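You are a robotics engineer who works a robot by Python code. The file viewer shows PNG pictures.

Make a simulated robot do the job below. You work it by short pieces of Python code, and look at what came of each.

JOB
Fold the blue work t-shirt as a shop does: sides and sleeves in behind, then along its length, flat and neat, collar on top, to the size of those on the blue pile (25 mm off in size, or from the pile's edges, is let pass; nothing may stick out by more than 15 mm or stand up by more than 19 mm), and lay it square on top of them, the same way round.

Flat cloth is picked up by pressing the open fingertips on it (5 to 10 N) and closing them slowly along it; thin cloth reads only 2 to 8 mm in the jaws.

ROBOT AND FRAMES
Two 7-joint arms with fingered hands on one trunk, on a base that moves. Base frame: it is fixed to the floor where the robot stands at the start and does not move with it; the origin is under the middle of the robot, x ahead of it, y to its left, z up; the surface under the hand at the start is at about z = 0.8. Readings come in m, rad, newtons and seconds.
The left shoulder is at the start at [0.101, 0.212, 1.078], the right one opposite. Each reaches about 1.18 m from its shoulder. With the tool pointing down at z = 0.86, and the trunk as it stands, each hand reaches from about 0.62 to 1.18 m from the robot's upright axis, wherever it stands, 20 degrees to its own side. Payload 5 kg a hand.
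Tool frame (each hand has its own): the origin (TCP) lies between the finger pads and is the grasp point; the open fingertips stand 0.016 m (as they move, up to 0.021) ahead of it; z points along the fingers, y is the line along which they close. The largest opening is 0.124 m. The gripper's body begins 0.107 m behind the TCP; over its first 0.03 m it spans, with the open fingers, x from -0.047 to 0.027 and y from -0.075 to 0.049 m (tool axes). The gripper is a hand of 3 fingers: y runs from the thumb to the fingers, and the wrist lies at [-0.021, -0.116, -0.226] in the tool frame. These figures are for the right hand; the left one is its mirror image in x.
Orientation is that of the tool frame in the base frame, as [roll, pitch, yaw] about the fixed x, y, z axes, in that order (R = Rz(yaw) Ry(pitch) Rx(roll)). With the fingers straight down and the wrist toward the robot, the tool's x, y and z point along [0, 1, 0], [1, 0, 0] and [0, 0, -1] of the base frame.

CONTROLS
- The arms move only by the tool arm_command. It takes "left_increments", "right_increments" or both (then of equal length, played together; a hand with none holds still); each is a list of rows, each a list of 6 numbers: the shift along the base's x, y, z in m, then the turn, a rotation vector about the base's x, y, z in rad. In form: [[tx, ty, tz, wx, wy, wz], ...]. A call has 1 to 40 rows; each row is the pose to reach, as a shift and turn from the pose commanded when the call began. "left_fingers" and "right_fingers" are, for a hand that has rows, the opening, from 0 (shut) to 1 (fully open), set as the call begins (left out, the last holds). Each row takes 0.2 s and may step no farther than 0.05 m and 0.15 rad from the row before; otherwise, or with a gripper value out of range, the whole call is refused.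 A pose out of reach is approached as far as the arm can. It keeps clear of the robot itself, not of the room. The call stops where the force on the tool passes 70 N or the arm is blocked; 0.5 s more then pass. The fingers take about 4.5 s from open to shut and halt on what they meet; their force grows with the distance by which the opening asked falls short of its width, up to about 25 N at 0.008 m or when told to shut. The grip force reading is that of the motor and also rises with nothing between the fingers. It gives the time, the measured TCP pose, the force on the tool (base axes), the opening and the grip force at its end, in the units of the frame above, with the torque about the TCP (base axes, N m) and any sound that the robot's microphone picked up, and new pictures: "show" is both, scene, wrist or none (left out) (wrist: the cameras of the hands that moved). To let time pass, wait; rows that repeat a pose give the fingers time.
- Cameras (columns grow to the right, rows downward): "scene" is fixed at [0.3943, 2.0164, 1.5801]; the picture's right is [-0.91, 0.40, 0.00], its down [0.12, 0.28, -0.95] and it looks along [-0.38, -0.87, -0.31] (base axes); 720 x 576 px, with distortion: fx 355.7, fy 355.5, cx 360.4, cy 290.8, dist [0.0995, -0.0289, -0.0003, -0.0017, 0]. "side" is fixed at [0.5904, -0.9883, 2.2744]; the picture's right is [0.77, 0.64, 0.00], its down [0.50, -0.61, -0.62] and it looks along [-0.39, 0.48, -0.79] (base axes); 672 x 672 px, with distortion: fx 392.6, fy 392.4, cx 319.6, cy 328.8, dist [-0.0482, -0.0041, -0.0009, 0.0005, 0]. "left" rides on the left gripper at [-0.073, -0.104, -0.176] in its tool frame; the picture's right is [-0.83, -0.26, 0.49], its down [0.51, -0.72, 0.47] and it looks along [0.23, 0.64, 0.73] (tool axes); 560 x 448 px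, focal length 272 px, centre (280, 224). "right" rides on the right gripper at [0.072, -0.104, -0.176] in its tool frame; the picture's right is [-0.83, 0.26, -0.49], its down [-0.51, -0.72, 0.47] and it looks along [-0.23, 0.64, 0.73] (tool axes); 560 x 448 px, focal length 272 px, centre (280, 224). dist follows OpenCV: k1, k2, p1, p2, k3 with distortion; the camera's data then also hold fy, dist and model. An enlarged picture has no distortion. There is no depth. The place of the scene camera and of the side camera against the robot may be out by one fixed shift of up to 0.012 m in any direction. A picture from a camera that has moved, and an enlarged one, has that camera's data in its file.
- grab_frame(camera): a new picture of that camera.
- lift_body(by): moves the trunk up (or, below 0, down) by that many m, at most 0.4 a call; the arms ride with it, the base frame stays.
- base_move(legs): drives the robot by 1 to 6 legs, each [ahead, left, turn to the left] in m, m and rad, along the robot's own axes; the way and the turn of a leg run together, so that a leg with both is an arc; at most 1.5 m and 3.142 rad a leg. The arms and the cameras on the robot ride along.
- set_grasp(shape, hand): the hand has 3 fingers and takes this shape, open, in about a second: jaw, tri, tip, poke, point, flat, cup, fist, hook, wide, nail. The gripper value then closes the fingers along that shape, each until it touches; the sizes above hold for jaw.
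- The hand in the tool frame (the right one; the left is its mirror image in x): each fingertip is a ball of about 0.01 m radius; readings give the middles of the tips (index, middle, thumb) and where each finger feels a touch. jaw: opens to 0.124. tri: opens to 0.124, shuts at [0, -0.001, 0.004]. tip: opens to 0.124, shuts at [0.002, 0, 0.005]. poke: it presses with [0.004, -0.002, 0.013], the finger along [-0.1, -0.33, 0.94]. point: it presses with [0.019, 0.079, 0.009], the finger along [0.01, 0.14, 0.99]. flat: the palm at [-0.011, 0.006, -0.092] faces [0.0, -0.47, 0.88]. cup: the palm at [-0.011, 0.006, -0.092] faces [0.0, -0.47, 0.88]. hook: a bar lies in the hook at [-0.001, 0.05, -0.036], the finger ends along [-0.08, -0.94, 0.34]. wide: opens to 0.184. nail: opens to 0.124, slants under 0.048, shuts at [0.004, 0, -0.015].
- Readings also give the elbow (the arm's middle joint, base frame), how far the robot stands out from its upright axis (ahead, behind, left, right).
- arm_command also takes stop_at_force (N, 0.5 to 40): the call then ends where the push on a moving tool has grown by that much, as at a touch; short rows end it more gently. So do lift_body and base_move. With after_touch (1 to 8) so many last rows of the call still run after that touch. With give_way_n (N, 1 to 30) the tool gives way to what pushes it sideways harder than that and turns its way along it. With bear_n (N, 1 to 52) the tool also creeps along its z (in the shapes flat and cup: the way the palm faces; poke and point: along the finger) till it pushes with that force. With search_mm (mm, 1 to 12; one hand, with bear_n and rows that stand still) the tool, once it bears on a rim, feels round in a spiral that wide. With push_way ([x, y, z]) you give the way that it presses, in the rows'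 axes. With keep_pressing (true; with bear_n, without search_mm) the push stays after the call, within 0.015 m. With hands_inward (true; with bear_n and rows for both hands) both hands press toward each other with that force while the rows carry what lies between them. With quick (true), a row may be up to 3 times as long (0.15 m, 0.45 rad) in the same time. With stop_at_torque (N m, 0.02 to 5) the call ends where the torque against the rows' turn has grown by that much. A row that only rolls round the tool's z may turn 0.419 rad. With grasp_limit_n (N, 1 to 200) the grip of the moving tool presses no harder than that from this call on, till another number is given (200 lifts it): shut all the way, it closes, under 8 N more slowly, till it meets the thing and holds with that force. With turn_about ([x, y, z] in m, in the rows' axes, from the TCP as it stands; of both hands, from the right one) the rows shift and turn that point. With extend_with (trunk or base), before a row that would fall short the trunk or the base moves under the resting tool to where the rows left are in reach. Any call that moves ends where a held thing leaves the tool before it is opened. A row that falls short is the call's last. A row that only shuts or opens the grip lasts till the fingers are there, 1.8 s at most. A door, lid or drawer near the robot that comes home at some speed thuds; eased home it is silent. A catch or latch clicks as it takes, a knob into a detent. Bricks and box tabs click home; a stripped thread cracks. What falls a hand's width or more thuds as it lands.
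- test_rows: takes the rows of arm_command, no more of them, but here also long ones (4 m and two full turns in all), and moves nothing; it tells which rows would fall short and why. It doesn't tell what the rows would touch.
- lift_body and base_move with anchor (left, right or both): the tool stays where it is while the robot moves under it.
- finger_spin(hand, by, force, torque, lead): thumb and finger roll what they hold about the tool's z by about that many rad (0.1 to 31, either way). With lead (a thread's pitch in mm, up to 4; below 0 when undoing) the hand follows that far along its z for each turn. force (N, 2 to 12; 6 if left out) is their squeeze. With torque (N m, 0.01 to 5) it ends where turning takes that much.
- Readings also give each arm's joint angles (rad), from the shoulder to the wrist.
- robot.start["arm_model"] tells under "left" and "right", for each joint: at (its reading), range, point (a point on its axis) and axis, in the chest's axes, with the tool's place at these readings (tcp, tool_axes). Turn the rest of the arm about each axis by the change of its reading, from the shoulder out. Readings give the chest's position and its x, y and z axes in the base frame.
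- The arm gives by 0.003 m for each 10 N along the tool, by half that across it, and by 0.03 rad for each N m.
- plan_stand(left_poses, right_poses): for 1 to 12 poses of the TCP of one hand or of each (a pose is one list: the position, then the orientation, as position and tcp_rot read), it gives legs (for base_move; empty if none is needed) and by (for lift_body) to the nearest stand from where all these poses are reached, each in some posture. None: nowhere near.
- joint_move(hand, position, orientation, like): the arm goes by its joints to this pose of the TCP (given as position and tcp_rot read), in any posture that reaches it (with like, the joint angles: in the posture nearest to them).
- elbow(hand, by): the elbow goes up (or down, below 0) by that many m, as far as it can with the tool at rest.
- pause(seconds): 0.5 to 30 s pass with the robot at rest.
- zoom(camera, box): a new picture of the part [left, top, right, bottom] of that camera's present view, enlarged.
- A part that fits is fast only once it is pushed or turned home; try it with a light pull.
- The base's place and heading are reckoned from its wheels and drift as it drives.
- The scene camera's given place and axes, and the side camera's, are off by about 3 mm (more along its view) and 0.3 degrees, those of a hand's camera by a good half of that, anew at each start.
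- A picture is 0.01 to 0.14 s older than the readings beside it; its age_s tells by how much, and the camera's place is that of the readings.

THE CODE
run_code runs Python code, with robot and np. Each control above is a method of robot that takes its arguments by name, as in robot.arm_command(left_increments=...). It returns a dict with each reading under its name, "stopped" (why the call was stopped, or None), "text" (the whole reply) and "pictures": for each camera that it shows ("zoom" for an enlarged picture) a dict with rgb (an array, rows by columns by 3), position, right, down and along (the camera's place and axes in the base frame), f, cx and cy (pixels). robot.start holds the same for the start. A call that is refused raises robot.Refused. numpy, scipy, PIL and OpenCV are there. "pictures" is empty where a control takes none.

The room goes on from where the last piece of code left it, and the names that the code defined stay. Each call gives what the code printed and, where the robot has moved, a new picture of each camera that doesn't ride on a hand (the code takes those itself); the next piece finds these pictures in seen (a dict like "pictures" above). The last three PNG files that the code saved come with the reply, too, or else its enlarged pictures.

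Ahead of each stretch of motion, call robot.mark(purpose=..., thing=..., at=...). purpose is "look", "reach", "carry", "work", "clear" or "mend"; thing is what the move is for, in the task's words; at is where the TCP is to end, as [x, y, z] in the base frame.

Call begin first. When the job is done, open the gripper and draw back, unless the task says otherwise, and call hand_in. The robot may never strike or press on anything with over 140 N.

Request:
begin()

```text
The code runs in /workdir/runs/start0.
clock: 0.0
left_position: [0.8313, -0.0009, 1.1136]
left_tcp_rot: [-3.136, -0.004, 1.569]
left_contact_force: [0.0, 0.0, 0.0]
left_torque: [0.0, 0.0, 0.0]
left_finger_gap: 0.1238
left_grip_force: 0.0
left_shape: jaw
left_fingertips: [[-0.0093, 0.0706, 0.004], [0.0155, 0.0722, 0.0045], [0.0, -0.0718, 0.0028]]
left_joint angles: [2.374, 0.442, -1.237, 1.59, 1.141, -1.686, 1.047]
left_elbow: [0.54, 0.3861, 1.1639]
right_position: [0.6497, -0.5538, 1.1085]
right_tcp_rot: [-3.136, -0.002, 1.567]
right_contact_force: [0.0, 0.0, 0.0]
right_torque: [0.0, 0.0, 0.0]
right_finger_gap: 0.1238
right_grip_force: 0.1
right_shape: jaw
right_fingertips: [[0.0094, 0.0713, 0.0039], [-0.0158, 0.0715, 0.005], [-0.0001, -0.0722, 0.0021]]
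right_joint angles: [0.723, 1.799, 0.279, 1.822, 1.695, -1.246, 0.328]
right_elbow: [0.1249, -0.6748, 1.199]
trunk travel left (down, up): [-0.267, 0.296]
robot x, y, heading: [-0.0035, 0.0029, 0.002]
stands out: [0.93, 0.3, 0.48, 0.76]
chest position: [0.0847, -0.0001, 1.0904]
chest axes: [[0.8034, 0.0001, -0.5955], [-0.0001, 1.0, 0.0], [0.5955, 0.0001, 0.8034]]
at 0 s; pictures: scene, side
```

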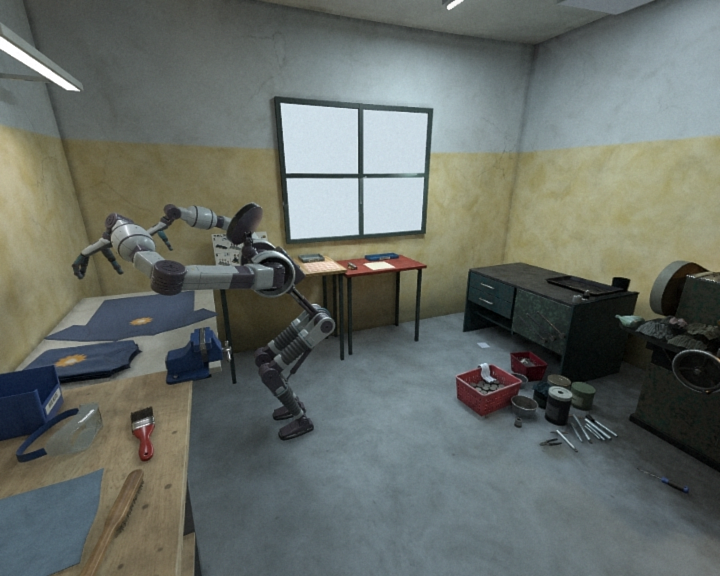

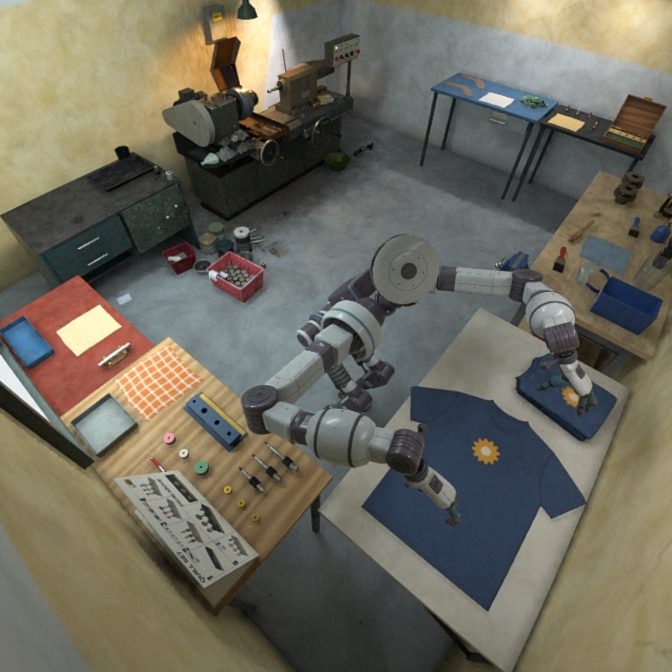

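```python
import cv2, json
from PIL import Image
print(robot.start.keys())
for k,v in robot.start['pictures'].items():
    print(k,{a:(b if a!='rgb' else b.shape) for a,b in v.items()})
z1=robot.zoom(camera='side',box=[350,340,640,630])
z2=robot.zoom(camera='side',box=[500,335,630,465])
z3=robot.zoom(camera='scene',box=[0,270,240,430])
for z in (z1,z2,z3):
    print({a:(b if a!='rgb' else b.shape) for a,b in z['pictures']['zoom'].items()})
```

```text
dict_keys(['stopped', 'text', 'clock', 'left_position', 'left_tcp_rot', 'left_contact_force', 'left_torque', 'left_finger_gap', 'left_grip_force', 'left_shape', 'left_fingertips', 'left_joint angles', 'left_elbow', 'right_position', 'right_tcp_rot', 'right_contact_force', 'right_torque', 'right_finger_gap', 'right_grip_force', 'right_shape', 'right_fingertips', 'right_joint angles', 'right_elbow', 'trunk travel left (down, up)', 'robot x, y, heading', 'stands out', 'chest position', 'chest axes', 'pictures', 'arm_model'])
scene {'position': array([0.3943, 2.0164, 1.5801]), 'right': array([-0.9145,  0.4045,  0.    ]), 'down': array([ 0.1245,  0.2815, -0.9515]), 'along': array([-0.3849, -0.8701, -0.3078]), 'f': 355.7, 'cx': 360.4, 'cy': 290.8, 'fy': 355.5, 'dist': array([ 0.0995, -0.0289, -0.0003, -0.0017,  0.    ]), 'model': 'radial', 'age_s': 0.043, 'rgb': (576, 720, 3)}
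right {'position': array([ 0.5467, -0.4813,  1.2852]), 'right': array([ 0.2602, -0.832 ,  0.4899]), 'down': array([-0.7267, -0.5028, -0.468 ]), 'along': array([ 0.6357, -0.2343, -0.7355]), 'f': 272.0, 'cx': 280.0, 'cy': 224.0, 'age_s': 0.028, 'rgb': (448, 560, 3)}
left {'position': array([ 0.7274, -0.0746,  1.2899]), 'right': array([-0.2672, -0.8276, -0.4936]), 'down': array([-0.7223,  0.5112, -0.4659]), 'along': array([ 0.6379,  0.232 , -0.7343]), 'f': 272.0, 'cx': 280.0, 'cy': 224.0, 'age_s': 0.054, 'rgb': (448, 560, 3)}
side {'position': array([ 0.5904, -0.9883,  2.2744]), 'right': array([0.7721, 0.6355, 0.    ]), 'down': array([ 0.4991, -0.6063, -0.6192]), 'along': array([-0.3935,  0.4781, -0.7852]), 'f': 392.6, 'cx': 319.6, 'cy': 328.8, 'fy': 392.4, 'dist': array([-0.0482, -0.0041, -0.0009,  0.0005,  0.    ]), 'model': 'radial', 'age_s': 0.023, 'rgb': (672, 672, 3)}
{'position': array([ 0.5904, -0.9883,  2.2744]), 'right': array([0.7721, 0.6355, 0.    ]), 'down': array([ 0.4991, -0.6063, -0.6192]), 'along': array([-0.3935,  0.4781, -0.7852]), 'f': 829.4, 'cx': -64.3, 'cy': -23.1, 'age_s': 0.023, 'rgb': (672, 672, 3)}
{'position': array([ 0.5904, -0.9883,  2.2744]), 'right': array([0.7721, 0.6355, 0.    ]), 'down': array([ 0.4991, -0.6063, -0.6192]), 'along': array([-0.3935,  0.4781, -0.7852]), 'f': 1865.0, 'cx': -865.6, 'cy': -17.6, 'age_s': 0.023, 'rgb': (672, 672, 3)}
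{'position': array([0.3943, 2.0164, 1.5801]), 'right': array([-0.9145,  0.4045,  0.    ]), 'down': array([ 0.1245,  0.2815, -0.9515]), 'along': array([-0.3849, -0.8701, -0.3078]), 'f': 1168.9, 'cx': 1105.7, 'cy': 99.6, 'age_s': 0.043, 'rgb': (579, 720, 3)}
at 0 s; pictures: 002_zoom.png, 003_zoom.png, 004_zoom.png
```

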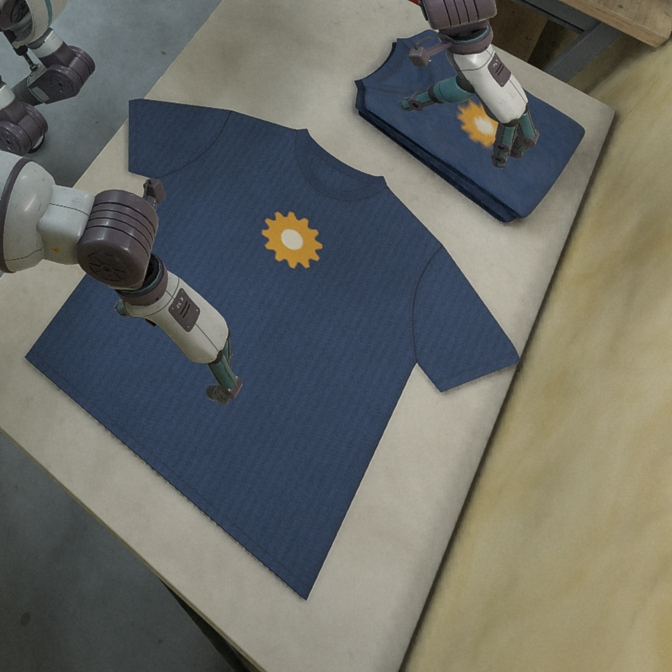

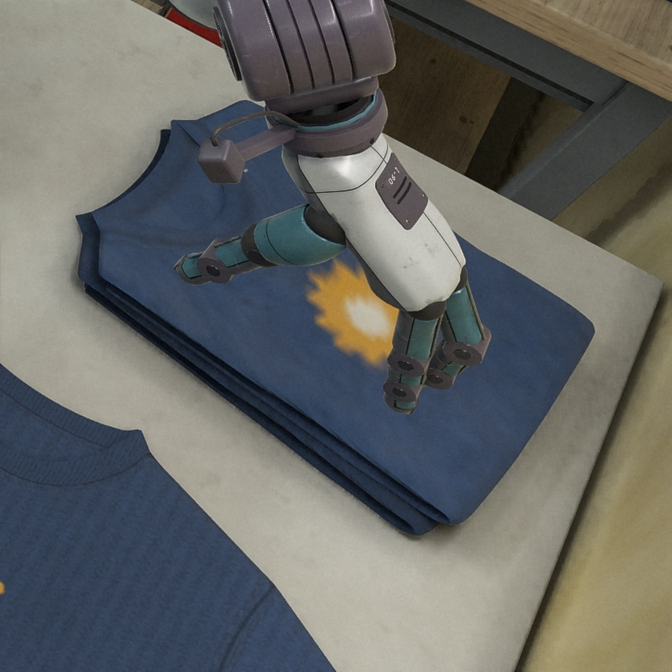

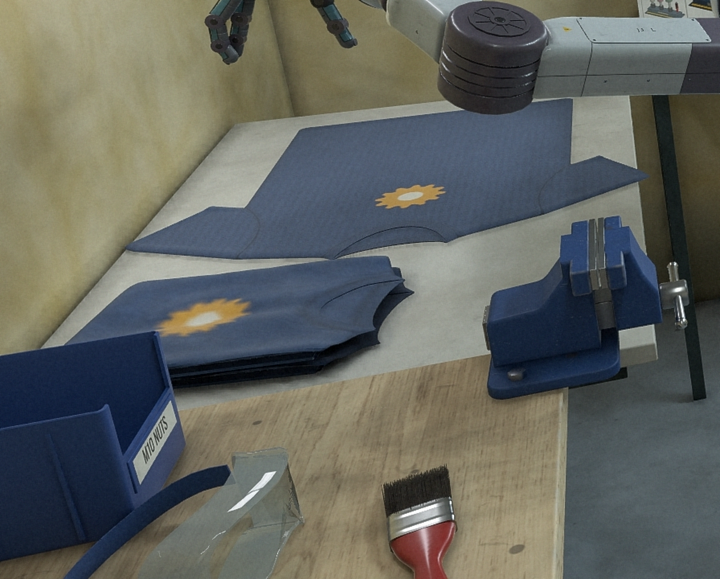

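```python
def proj(pic,P):
    P=np.asarray(P,float); d=P-pic['position']
    x=d@pic['right']; y=d@pic['down']; z=d@pic['along']
    x=x/z;y=y/z
    if 'dist' in pic and pic['dist'] is not None:
        k1,k2,p1,p2,k3=pic['dist']; r2=x*x+y*y
        s=1+k1*r2+k2*r2*r2+k3*r2**3
        x,y=x*s+2*p1*x*y+p2*(r2+2*x*x), y*s+p1*(r2+2*y*y)+2*p2*x*y
    u=pic['f']*x+pic['cx']; v=pic.get('fy',pic['f'])*y+pic['cy']
    return np.stack([np.where(z>0,u,-1e4),np.where(z>0,v,-1e4)],-1)
def ray(pic,u,v):
    if 'dist' in pic and pic['dist'] is not None:
        K=np.array([[pic['f'],0,pic['cx']],[0,pic.get('fy',pic['f']),pic['cy']],[0,0,1]])
        x,y=cv2.undistortPoints(np.array([[[u,v]]],float),K,np.array(pic['dist']))[0,0]
    else:
        x=(u-pic['cx'])/pic['f']; y=(v-pic['cy'])/pic['f']
    d=x*pic['right']+y*pic['down']+pic['along']
    return pic['position'],d/np.linalg.norm(d)
def onz(pic,u,v,z=0.8):
    o,d=ray(pic,u,v); return o+d*(z-o[2])/d[2]
def tri(*obs):
    A=np.zeros((3,3));b=np.zeros(3)
    for pic,u,v in obs:
        o,d=ray(pic,u,v); M=np.eye(3)-np.outer(d,d); A+=M;b+=M@o
    P=np.linalg.solve(A,b)
    err=[np.linalg.norm(np.cross(P-ray(*ob)[0],ray(*ob)[1])) for ob in obs]
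    return P.round(4),np.round(err,4)
def ortho(pic,xr=(0.2,1.3),yr=(-0.95,0.5),z=0.8,res=0.0015,name=None,grid=0.1,gain=1.0,pts=None):
    # image: up = +x, left = +y
    xs=np.arange(xr[1],xr[0],-res); ys=np.arange(yr[1],yr[0],-res)
    X,Y=np.meshgrid(xs,ys,indexing='ij')
    uv=proj(pic,np.stack([X,Y,np.full_like(X,z)],-1)).astype(np.float32)
    im=cv2.remap(pic['rgb'],uv[...,0],uv[...,1],cv2.INTER_CUBIC)
    im=np.clip(im.astype(float)*gain,0,255).astype(np.uint8)
    if grid:
        ov=im.copy()
        for x in np.arange(np.ceil(xr[0]/grid)*grid,xr[1],grid):
            r=int(round((xr[1]-x)/res)); cv2.line(ov,(0,r),(im.shape[1],r),(255,255,0),1); 
        for y in np.arange(np.ceil(yr[0]/grid)*grid,yr[1],grid):
            c=int(round((yr[1]-y)/res)); cv2.line(ov,(c,0),(c,im.shape[0]),(255,255,0),1)
        im=cv2.addWeighted(ov,0.3,im,0.7,0)
        for x in np.arange(np.ceil(xr[0]/grid)*grid,xr[1],grid):
            r=int(round((xr[1]-x)/res)); cv2.putText(im,f'{x:.2f}',(2,r-2),0,0.4,(255,60,60),1)
        for y in np.arange(np.ceil(yr[0]/grid)*grid,yr[1],grid):
            c=int(round((yr[1]-y)/res)); cv2.putText(im,f'{y:.2f}',(c+2,12),0,0.4,(255,60,60),1)
    if pts is not None:
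        for p in pts:
            cv2.circle(im,(int(round((yr[1]-p[1])/res)),int(round((xr[1]-p[0])/res))),3,(255,0,0),-1)
    if name: Image.fromarray(im).save(name)
    return im
Z1=z1['pictures']['zoom'];Z2=z2['pictures']['zoom'];Z3=z3['pictures']['zoom']
S0=robot.start['pictures']
ortho(S0['side'],name='o1.png')
Image.fromarray(np.hstack([S0['left']['rgb'],S0['right']['rgb']])).save('w.png')
print('hem far', tri((Z1,307,600),(Z3,301,129)))
print('hem near', tri((Z1,25,357),(Z3,572,99)))
print('sleeve near tip', tri((Z1,129,100),(Z3,647,176)))
print('sleeve near in', tri((Z1,129,172),(Z3,600,156)))
print('sleeve far in', tri((Z1,441,392),(Z3,211,207)))
print('sleeve far tip', tri((Z1,520,362),(Z3,126,248)))
print('logo', tri((Z1,292,239),(Z3,410,196)))
print('logo pile', tri((Z2,367,317),(Z3,203,319)))
```

```text
hem far (array([ 0.9708, -0.6295,  0.8117]), array([0.0022, 0.0022]))
hem near (array([ 0.4772, -0.6207,  0.8118]), array([0.0015, 0.0015]))
sleeve near tip (array([ 0.3571, -0.0919,  0.8081]), array([0.0001, 0.0001]))
sleeve near in (array([ 0.4349, -0.2276,  0.8102]), array([0.0042, 0.0042]))
sleeve far in (array([ 1.0297, -0.2355,  0.8082]), array([0.0019, 0.0019]))
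sleeve far tip (array([ 1.1135, -0.1059,  0.805 ]), array([0.0004, 0.0004]))
logo (array([ 0.7331, -0.1529,  0.8097]), array([0.0005, 0.0005]))
logo pile (array([0.923 , 0.2815, 0.8329]), array([0.0007, 0.0007]))
at 0 s; pictures: o1.png, w.png
```

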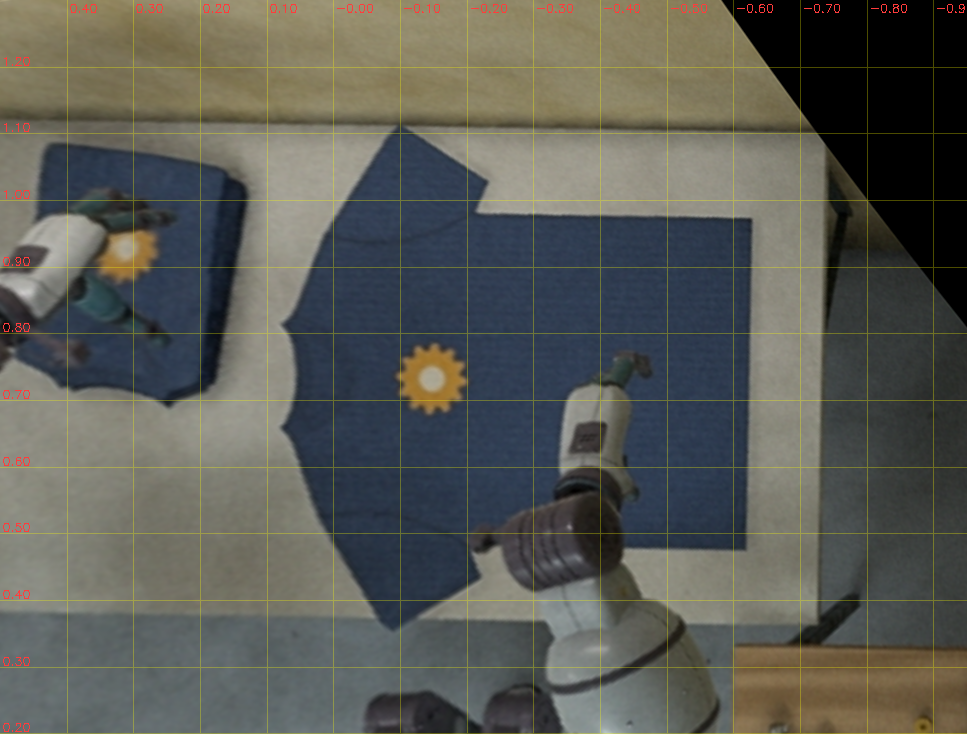

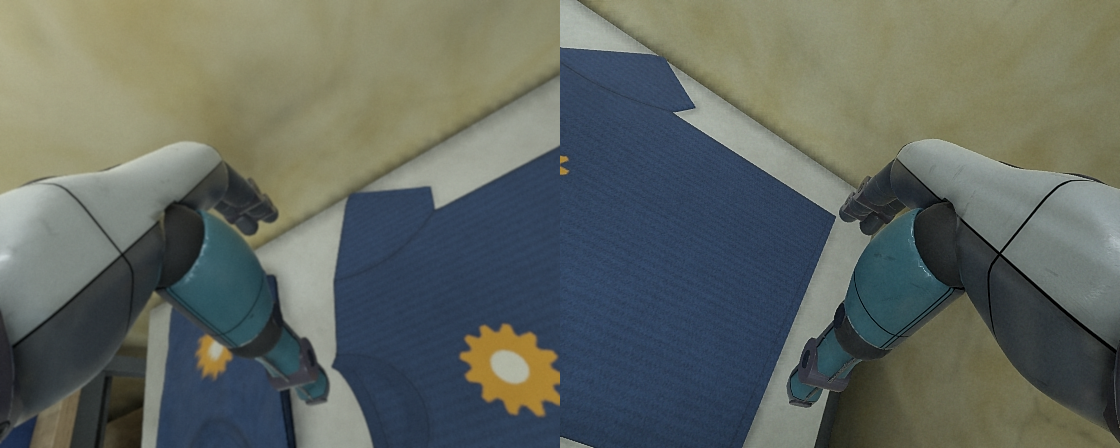

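```python
za=robot.zoom(camera='scene',box=[30,310,150,400])['pictures']['zoom']
zb=robot.zoom(camera='side',box=[440,370,552,482])['pictures']['zoom']
zc=robot.zoom(camera='left',box=[130,250,380,448])['pictures']['zoom']
print(robot.start['text'])
print(json.dumps(robot.start['arm_model'],default=lambda o:o.tolist()))
```

```text
clock: 0.0
left_position: [0.8313, -0.0009, 1.1136]
left_tcp_rot: [-3.136, -0.004, 1.569]
left_contact_force: [0.0, 0.0, 0.0]
left_torque: [0.0, 0.0, 0.0]
left_finger_gap: 0.1238
left_grip_force: 0.0
left_shape: jaw
left_fingertips: [[-0.0093, 0.0706, 0.004], [0.0155, 0.0722, 0.0045], [0.0, -0.0718, 0.0028]]
left_joint angles: [2.374, 0.442, -1.237, 1.59, 1.141, -1.686, 1.047]
left_elbow: [0.54, 0.3861, 1.1639]
right_position: [0.6497, -0.5538, 1.1085]
right_tcp_rot: [-3.136, -0.002, 1.567]
right_contact_force: [0.0, 0.0, 0.0]
right_torque: [0.0, 0.0, 0.0]
right_finger_gap: 0.1238
right_grip_force: 0.1
right_shape: jaw
right_fingertips: [[0.0094, 0.0713, 0.0039], [-0.0158, 0.0715, 0.005], [-0.0001, -0.0722, 0.0021]]
right_joint angles: [0.723, 1.799, 0.279, 1.822, 1.695, -1.246, 0.328]
right_elbow: [0.1249, -0.6748, 1.199]
trunk travel left (down, up): [-0.267, 0.296]
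robot x, y, heading: [-0.0035, 0.0029, 0.002]
stands out: [0.93, 0.3, 0.48, 0.76]
chest position: [0.0847, -0.0001, 1.0904]
chest axes: [[0.8034, 0.0001, -0.5955], [-0.0001, 1.0, 0.0], [0.5955, 0.0001, 0.8034]]
{"left": {"at": [2.374, 0.44174, -1.23744, 1.58999, 1.14197, -1.68686, 1.0472], "range": [[-1.15192, 2.96706], [-0.40143, 2.56563], [-2.56563, 2.56563], [0.03491, 2.51327], [-2.86234, 2.86234], [-2.00713, 2.00713], [-3.00197, 3.00197]], "point": [[0.02, 0.1279, 0.0], [0.02, 0.2117, 0.0], [0.1101, 0.2731, 0.0934], [0.3219, 0.3856, 0.3298], [0.3491, 0.2785, 0.4249], [0.359, 0.0195, 0.5767], [0.4117, 0.0197, 0.5609]], "axis": [[0.0, -1.0, 0.0], [-0.7196, 0.0, 0.6944], [-0.6277, -0.4275, -0.6505], [0.7771, -0.2958, -0.5555], [-0.033, 0.8623, -0.5053], [-0.2485, -0.4968, -0.8315], [-0.9577, -0.0023, 0.2876]], "slides": [false, false, false, false, false, false, false], "tcp": [0.5859, -0.0011, 0.4633], "tool_axes": [[-0.0012, 1.0, 0.0042], [0.8061, -0.0015, 0.5918], [0.5918, 0.0041, -0.8061]]}, "right": {"at": [0.72326, 1.79926, 0.27873, 1.82177, 1.69419, -1.24669, 0.32865], "range": [[-1.15192, 2.96706], [-0.40143, 2.56563], [-2.56563, 2.56563], [0.03491, 2.51327], [-2.86234, 2.86234], [-2.00713, 2.00713], [-3.00197, 3.00197]], "point": [[0.02, -0.128, 0.0], [0.02, -0.2117, 0.0], [-0.0015, -0.3515, 0.0244], [-0.0322, -0.6755, 0.1113], [0.0471, -0.6661, 0.2333], [0.2163, -0.5753, 0.4641], [0.269, -0.5753, 0.4483]], "axis": [[0.0, -1.0, 0.0], [-0.7497, 0.0, -0.6618], [-0.1499, -0.974, 0.1698], [-0.826, 0.2177, 0.5199], [0.5636, 0.3023, 0.7688], [0.0915, -0.9477, 0.3056], [0.9577, -0.0003, -0.2877]], "slides": [false, false, false, false, false, false, false], "tcp": [0.4431, -0.5539, 0.3509], "tool_axes": [[0.0015, 1.0, 0.0037], [0.8061, -0.0034, 0.5917], [0.5917, 0.0021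, -0.8061]]}}
at 0 s; pictures: 005_zoom.png, 006_zoom.png, 007_zoom.png
```

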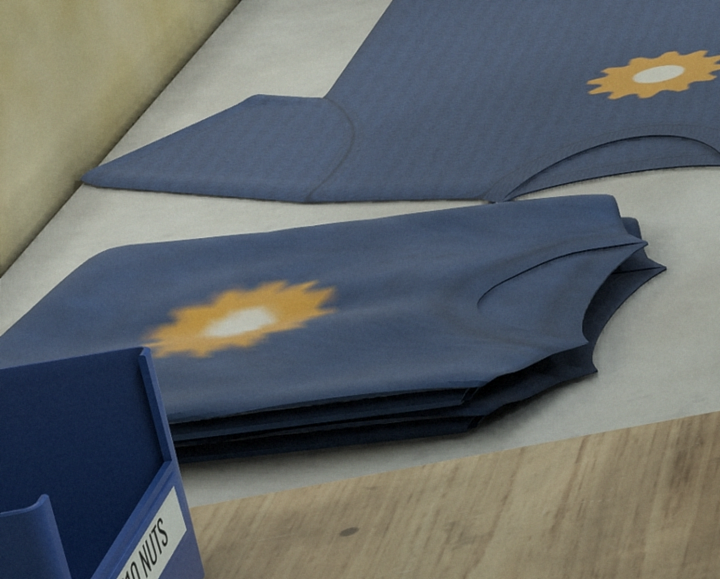

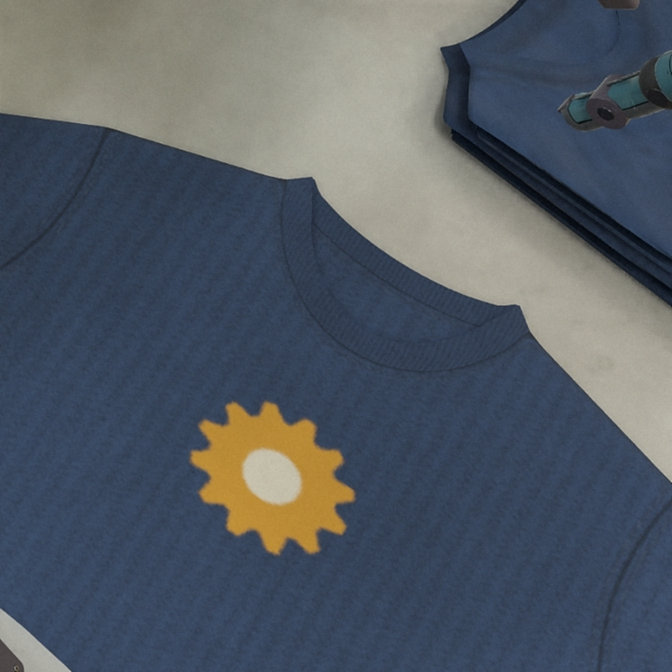

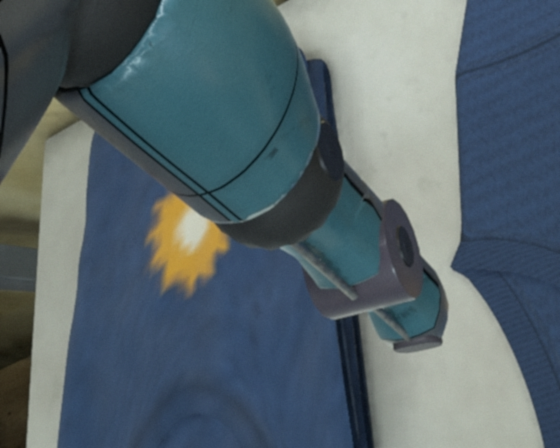

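```python
print('pile collar tip A(-y)', tri((Z2,91,214),(za,648,243)))
print('pile collar tip B(+y)', tri((Z2,171,121),(za,588,343)))
print('lower collar tip A', tri((Z2,76,216),(za,667,268)))
print('lower collar tip B', tri((Z2,163,130),(za,598,373)))
print('pile logo',tri((Z2,367,317),(za,240,323)))
print('logo',tri((zb,272,476),(za,658,74)), tri((zb,272,476),(S0['left'],510,367)), tri((za,658,74),(S0['left'],510,367)))
print('hem far', tri((Z1,307,600),(S0['right'],835-560,216)))
print('armpit far', tri((S0['left'],435,209),(S0['right'],673-560,112)),tri((Z1,416,362),(S0['right'],673-560,112)))
print('sleeve far in', tri((S0['left'],431,186),(S0['right'],696-560,107)))
a=ortho(Z2,xr=(0.62,1.15),yr=(0.08,0.52),z=0.835,res=0.0008,grid=0.05,gain=1.3)
b=ortho(za,xr=(0.62,1.15),yr=(0.08,0.52),z=0.835,res=0.0008,grid=0.05,gain=1.3)
Image.fromarray(np.hstack([a,b])).save('o1.png')
ortho(Z1,xr=(0.3,1.2),yr=(-0.78,0.2),z=0.808,res=0.001,grid=0.05,gain=1.3,name='o2.png')
a=ortho(S0['left'],xr=(0.3,1.2),yr=(-0.78,0.5),z=0.803,res=0.002,grid=0.1,gain=1.1)
b=ortho(S0['right'],xr=(0.3,1.2),yr=(-0.78,0.5),z=0.803,res=0.002,grid=0.1,gain=1.1)
Image.fromarray(np.hstack([a,b])).save('o3.png')
```

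```text
pile collar tip A(-y) (array([0.6982, 0.2375, 0.8242]), array([0.0007, 0.0007]))
pile collar tip B(+y) (array([0.717 , 0.3839, 0.8236]), array([0.0004, 0.0004]))
lower collar tip A (array([0.6895, 0.2427, 0.8052]), array([0.0011, 0.0011]))
lower collar tip B (array([0.7155, 0.3878, 0.8033]), array([0.0016, 0.0016]))
pile logo (array([0.9229, 0.2817, 0.8326]), array([0.0005, 0.0005]))
logo (array([ 0.733 , -0.1532,  0.8096]), array([0.0006, 0.0006])) (array([ 0.7369, -0.1449,  0.795 ]), array([0.0019, 0.0019])) (array([ 0.7347, -0.1432,  0.8129]), array([0.0038, 0.0038]))
hem far (array([ 0.9806, -0.6212,  0.7946]), array([0.0045, 0.0045]))
armpit far (array([ 0.9859, -0.2063,  0.8056]), array([0.0013, 0.0013])) (array([ 0.9794, -0.2149,  0.8129]), array([0.0037, 0.0037]))
sleeve far in (array([ 1.0303, -0.2279,  0.8093]), array([0.0019, 0.0019]))
at 0 s; pictures: o1.png, o2.png, o3.png
```

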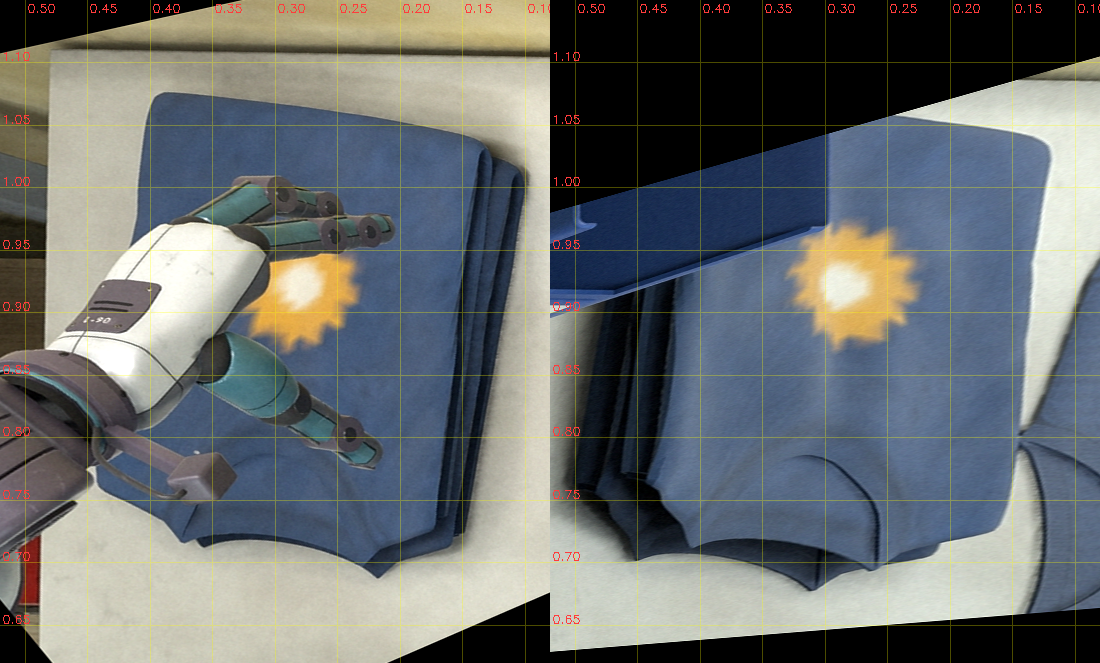

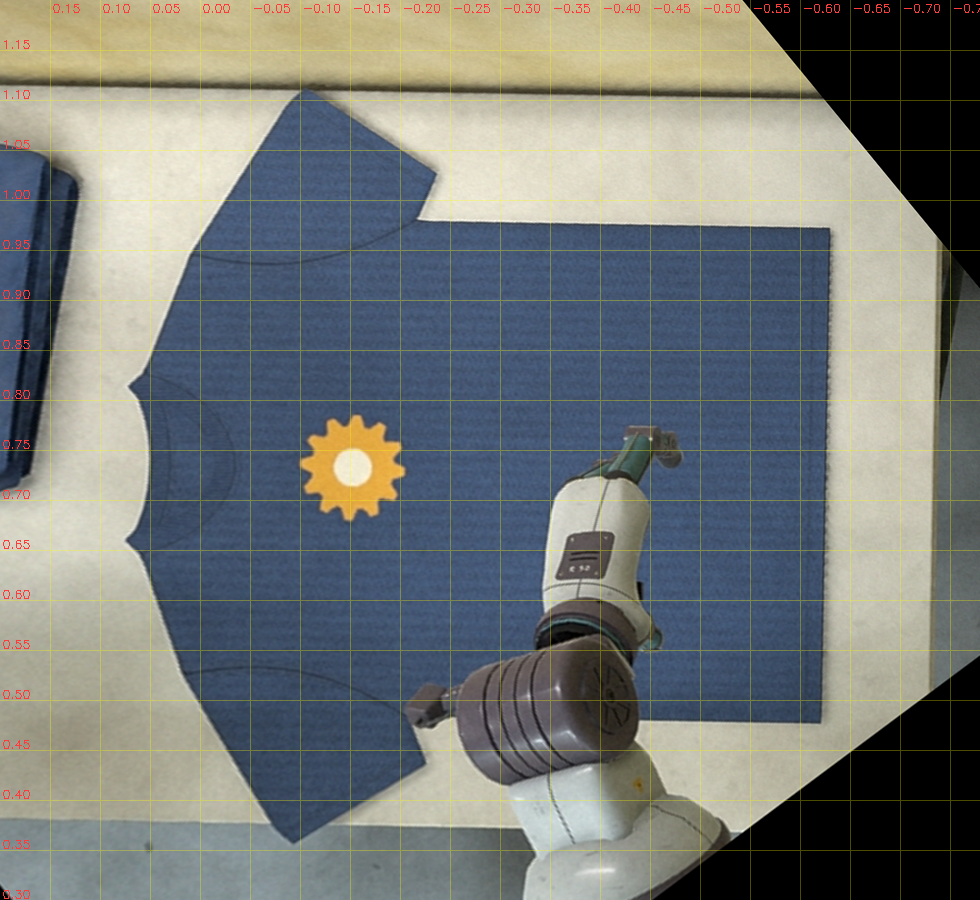

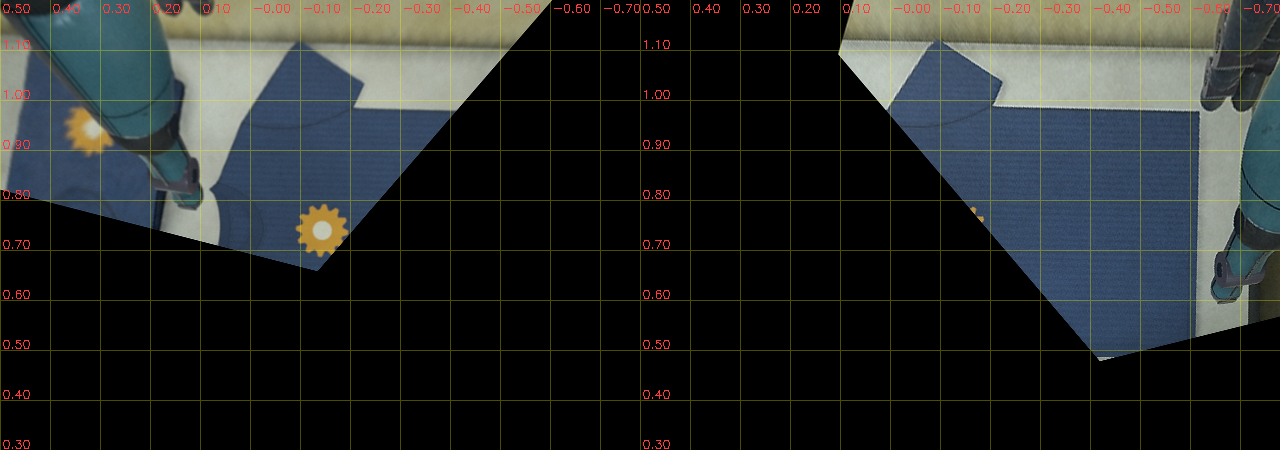

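```python
from scipy.spatial.transform import Rotation as Rot, Slerp
R0=Rot.from_matrix(np.array([[0,1,0],[1,0,0],[0,0,-1]]).T)
def ori(yaw=0,tilt=0,roll=0):
    # yaw about base z (deg); tilt>0: fingers point forward; roll about forward axis
    return Rot.from_euler('z',yaw,degrees=True)*Rot.from_euler('x',roll,degrees=True)*Rot.from_euler('y',-tilt,degrees=True)*R0
last=robot.start
def cur(h): return np.array(last[h+'_position'],float),Rot.from_euler('xyz',last[h+'_tcp_rot'])
def rows_to(h,poses,base=None):
    p0,r0=base if base is not None else cur(h)
    return [list(map(float,np.r_[np.array(p)-p0,(r*r0.inv()).as_rotvec()])) for p,r in poses]
L=[((0.875,0.005,0.82),ori()),((0.62,0.005,1.07),ori()),((0.97,0.005,0.82),ori(0,-15)),((0.70,0.005,0.82),ori()),((0.94,0.005,1.07),ori()),((0.62,0.005,0.82),ori(0,30))]
Rr=[((p[0]-0.01,-0.595,p[2]),r) for p,r in L]
t=robot.test_rows(left_increments=rows_to('left',L),right_increments=rows_to('right',Rr))
print(t['text'])
```

```text
every row is in reach
left fingertips at the last pose, as now bent (base frame): [[0.683, -0.004, 0.852], [0.685, 0.021, 0.852], [0.559, 0.005, 0.782]]
right fingertips at the last pose, as now bent (base frame): [[0.673, -0.586, 0.852], [0.675, -0.611, 0.852], [0.549, -0.595, 0.782]]
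at 0 s; pictures: scene, side
```

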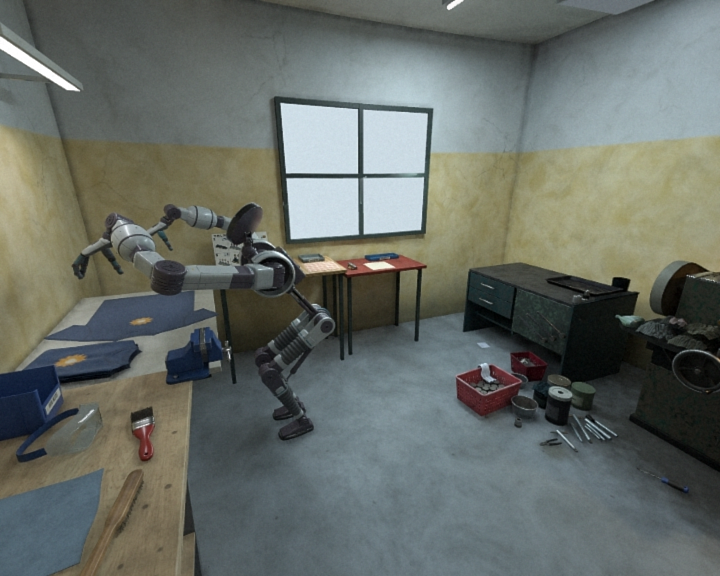

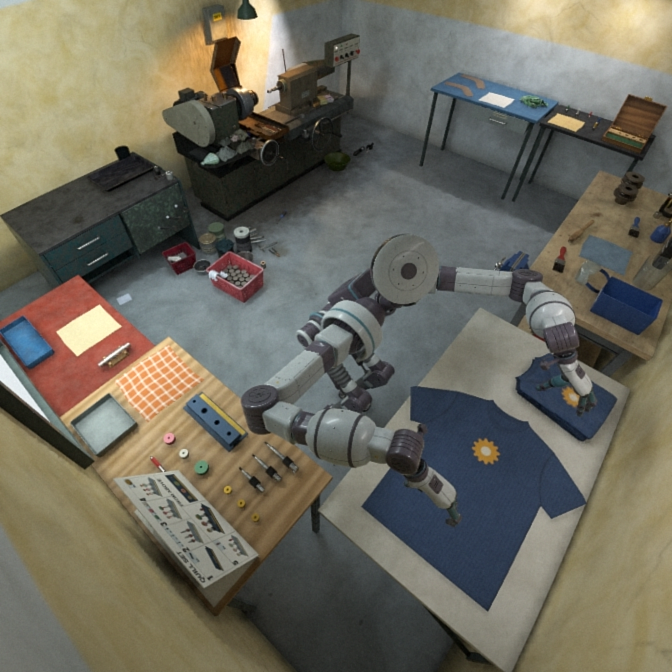

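```python
from scipy.interpolate import PchipInterpolator
cmd={h:cur(h) for h in ('left','right')}
def path(ways,step=0.04,astep=0.12,n=None,ease=True):
    # ways: {hand:[(p,R),...]} same number of waypoints; returns {hand:[(p,R)...]} smooth rows
    hs=list(ways); W={h:[cmd[h]]+[(np.array(p,float),r) for p,r in ways[h]] for h in hs}
    m=len(W[hs[0]])
    seg=[max(max(np.linalg.norm(W[h][i+1][0]-W[h][i][0])/step,(W[h][i+1][1]*W[h][i][1].inv()).magnitude()/astep) for h in hs)+1e-3 for i in range(m-1)]
    T=np.r_[0,np.cumsum(seg)]
    N=n or int(np.ceil(T[-1]*1.12))+(2 if ease else 0)
    w=np.ones(N)
    if ease and N>=5: w[0]=w[-1]=0.33; w[1]=w[-2]=0.7
    ts=np.minimum(np.cumsum(w)/w.sum()*T[-1],T[-1])
    out={}
    for h in hs:
        P=PchipInterpolator(T,np.array([x[0] for x in W[h]]))(ts)
        Rs=Slerp(T,Rot.concatenate([x[1] for x in W[h]]))(ts)
        out[h]=[(P[i],Rs[i]) for i in range(N)]
    return out
def brief(r):
    print('t',r.get('clock'),'stopped',r.get('stopped'))
    for h in ('left','right'):
        if h+'_position' in r:
            print(h,r[h+'_position'],r[h+'_tcp_rot'],'F',r[h+'_contact_force'],'gap',r[h+'_finger_gap'],'grip',r[h+'_grip_force'])
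def play(P,fingers=None,hold=0,resync=False,**kw):
    global last
    a={}
    for h in P:
        ps=list(P[h])+[P[h][-1]]*hold
        a[h+'_increments']=rows_to(h,ps,cmd[h])
        if fingers is not None:
            f=fingers.get(h) if isinstance(fingers,dict) else fingers
            if f is not None: a[h+'_fingers']=f
    r=robot.arm_command(**a,**kw); last=r
    for h in P:
        cmd[h]=cur(h) if (resync or r['stopped']) else P[h][-1]
    brief(r); return r
def go(ways,fingers=None,hold=0,step=0.04,astep=0.12,n=None,ease=True,**kw):
    return play(path(ways,step,astep,n,ease),fingers,hold,**kw)
def test(ways,step=0.045):
    P=path(ways,step=step,n=38)
    t=robot.test_rows(**{h+'_increments':rows_to(h,P[h],cmd[h]) for h in P}); print(t['text']); return t
def grab(c): return robot.grab_frame(camera=c)['pictures'][c]
def zoom(c,box): return robot.zoom(camera=c,box=box)['pictures']['zoom']
def wrists(name='w.png'):
    global WL,WR
    WL,WR=grab('left'),grab('right')
    Image.fromarray(np.hstack([WL['rgb'],WR['rgb']])).save(name)
PL=np.array([0.603,0.0145,0.84]);PR=np.array([0.592,-0.586,0.84])
robot.mark(purpose='reach',thing='blue work t-shirt, near fold line at shoulder and hem',at=[0.603,0.0145,0.82])
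r=go({'left':[(PL+[0.03,0,0.07],ori(-1)),(PL,ori(-1))],'right':[(PR+[0.008,0.004,0.07],ori(-1)),(PR,ori(-1))]},fingers=0.42,step=0.035)
print(r['text'])
wrists()
```

```text
t 3.2 stopped stopped in row 10 (right hand): the arm was blocked (forearm on something outside); the commanded pose is now the measured one
left [0.6755, 0.0136, 0.9744] [3.14, -0.004, 1.56] F [0.0, 0.2, 0.1] gap 0.0508 grip 0.1
right [0.6106, -0.5786, 0.9749] [3.139, 0.004, 1.561] F [-0.1, 0.1, 0.4] gap 0.0508 grip 0.0
clock: 3.2
left_position: [0.6755, 0.0136, 0.9744]
left_tcp_rot: [3.14, -0.004, 1.56]
left_contact_force: [0.0, 0.2, 0.1]
left_torque: [-0.03, 0.02, -0.02]
left_finger_gap: 0.0508
left_grip_force: 0.1
left_shape: jaw
left_fingertips: [[-0.0077, 0.0361, 0.0057], [0.015, 0.0345, 0.0046], [0.0002, -0.0365, 0.0041]]
left_joint angles: [2.21, 0.618, -1.285, 2.138, 1.07, -1.74, 1.388]
left_elbow: [0.5108, 0.4609, 1.089]
right_position: [0.6106, -0.5786, 0.9749]
right_tcp_rot: [3.139, 0.004, 1.561]
right_contact_force: [-0.1, 0.1, 0.4]
right_torque: [-0.01, 0.01, -0.01]
right_finger_gap: 0.0508
right_grip_force: 0.0
right_shape: jaw
right_fingertips: [[0.0078, 0.0347, 0.0049], [-0.0143, 0.0358, 0.005], [-0.0003, -0.0372, 0.0028]]
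right_joint angles: [0.668, 1.262, 0.51, 1.981, 1.279, -1.557, 0.255]
right_elbow: [0.136, -0.6731, 0.9511]
left joints allow a turn about the tool's z of: [4.189, -1.92]
right joints allow a turn about the tool's z of: [3.142, -1.745]
the right forearm leant on something, up to 37 N
trunk travel left (down, up): [-0.267, 0.296]
robot x, y, heading: [-0.0036, 0.0029, 0.002]
stands out: [0.76, 0.3, 0.55, 0.75]
chest position: [0.0846, 0.0004, 1.0904]
chest axes: [[0.8034, -0.0001, -0.5954], [-0.0001, 1.0, -0.0004], [0.5954, 0.0004, 0.8034]]
stops so far: 1
stopped in row 10 (right hand): the arm was blocked (forearm on something outside); the commanded pose is now the measured one
at 3 s; pictures: scene, side, w.png
```

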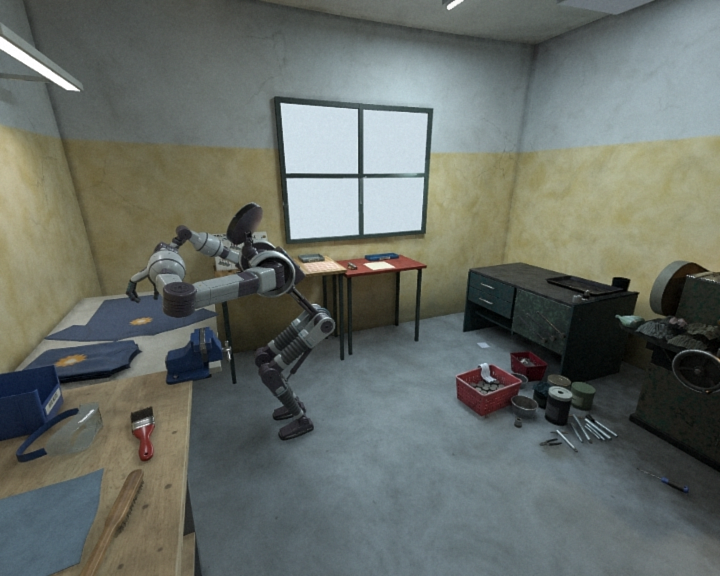

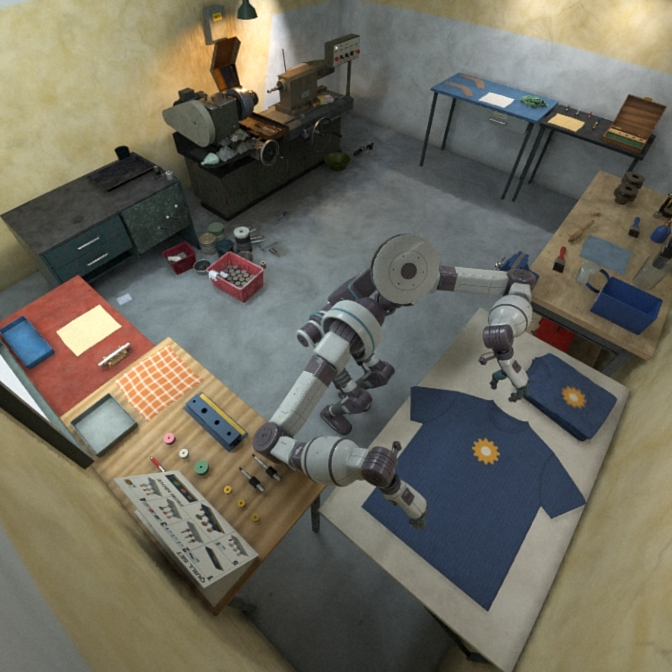

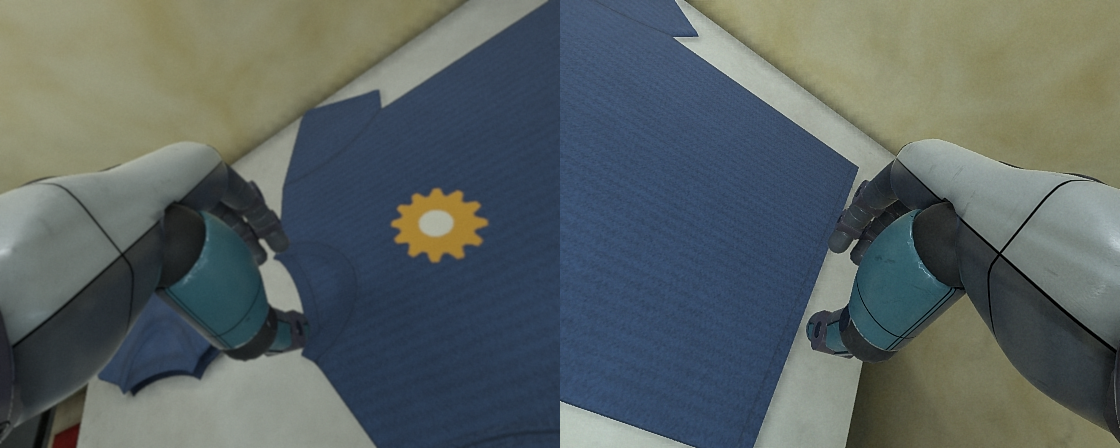

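```python
zz=zoom('side',[190,400,340,550])
Image.fromarray(zz['rgb']).save('a.png')
A=S0['side']['rgb'][380:560,170:350];B=grab('side')['rgb'][380:560,170:350]
Image.fromarray(cv2.resize(np.hstack([A,B]),None,fx=3,fy=3,interpolation=cv2.INTER_CUBIC)).save('b.png')
zs=zoom('scene',[170,200,330,328]); Image.fromarray(zs['rgb']).save('c.png')
```

```text
at 3 s; pictures: a.png, b.png, c.png
```

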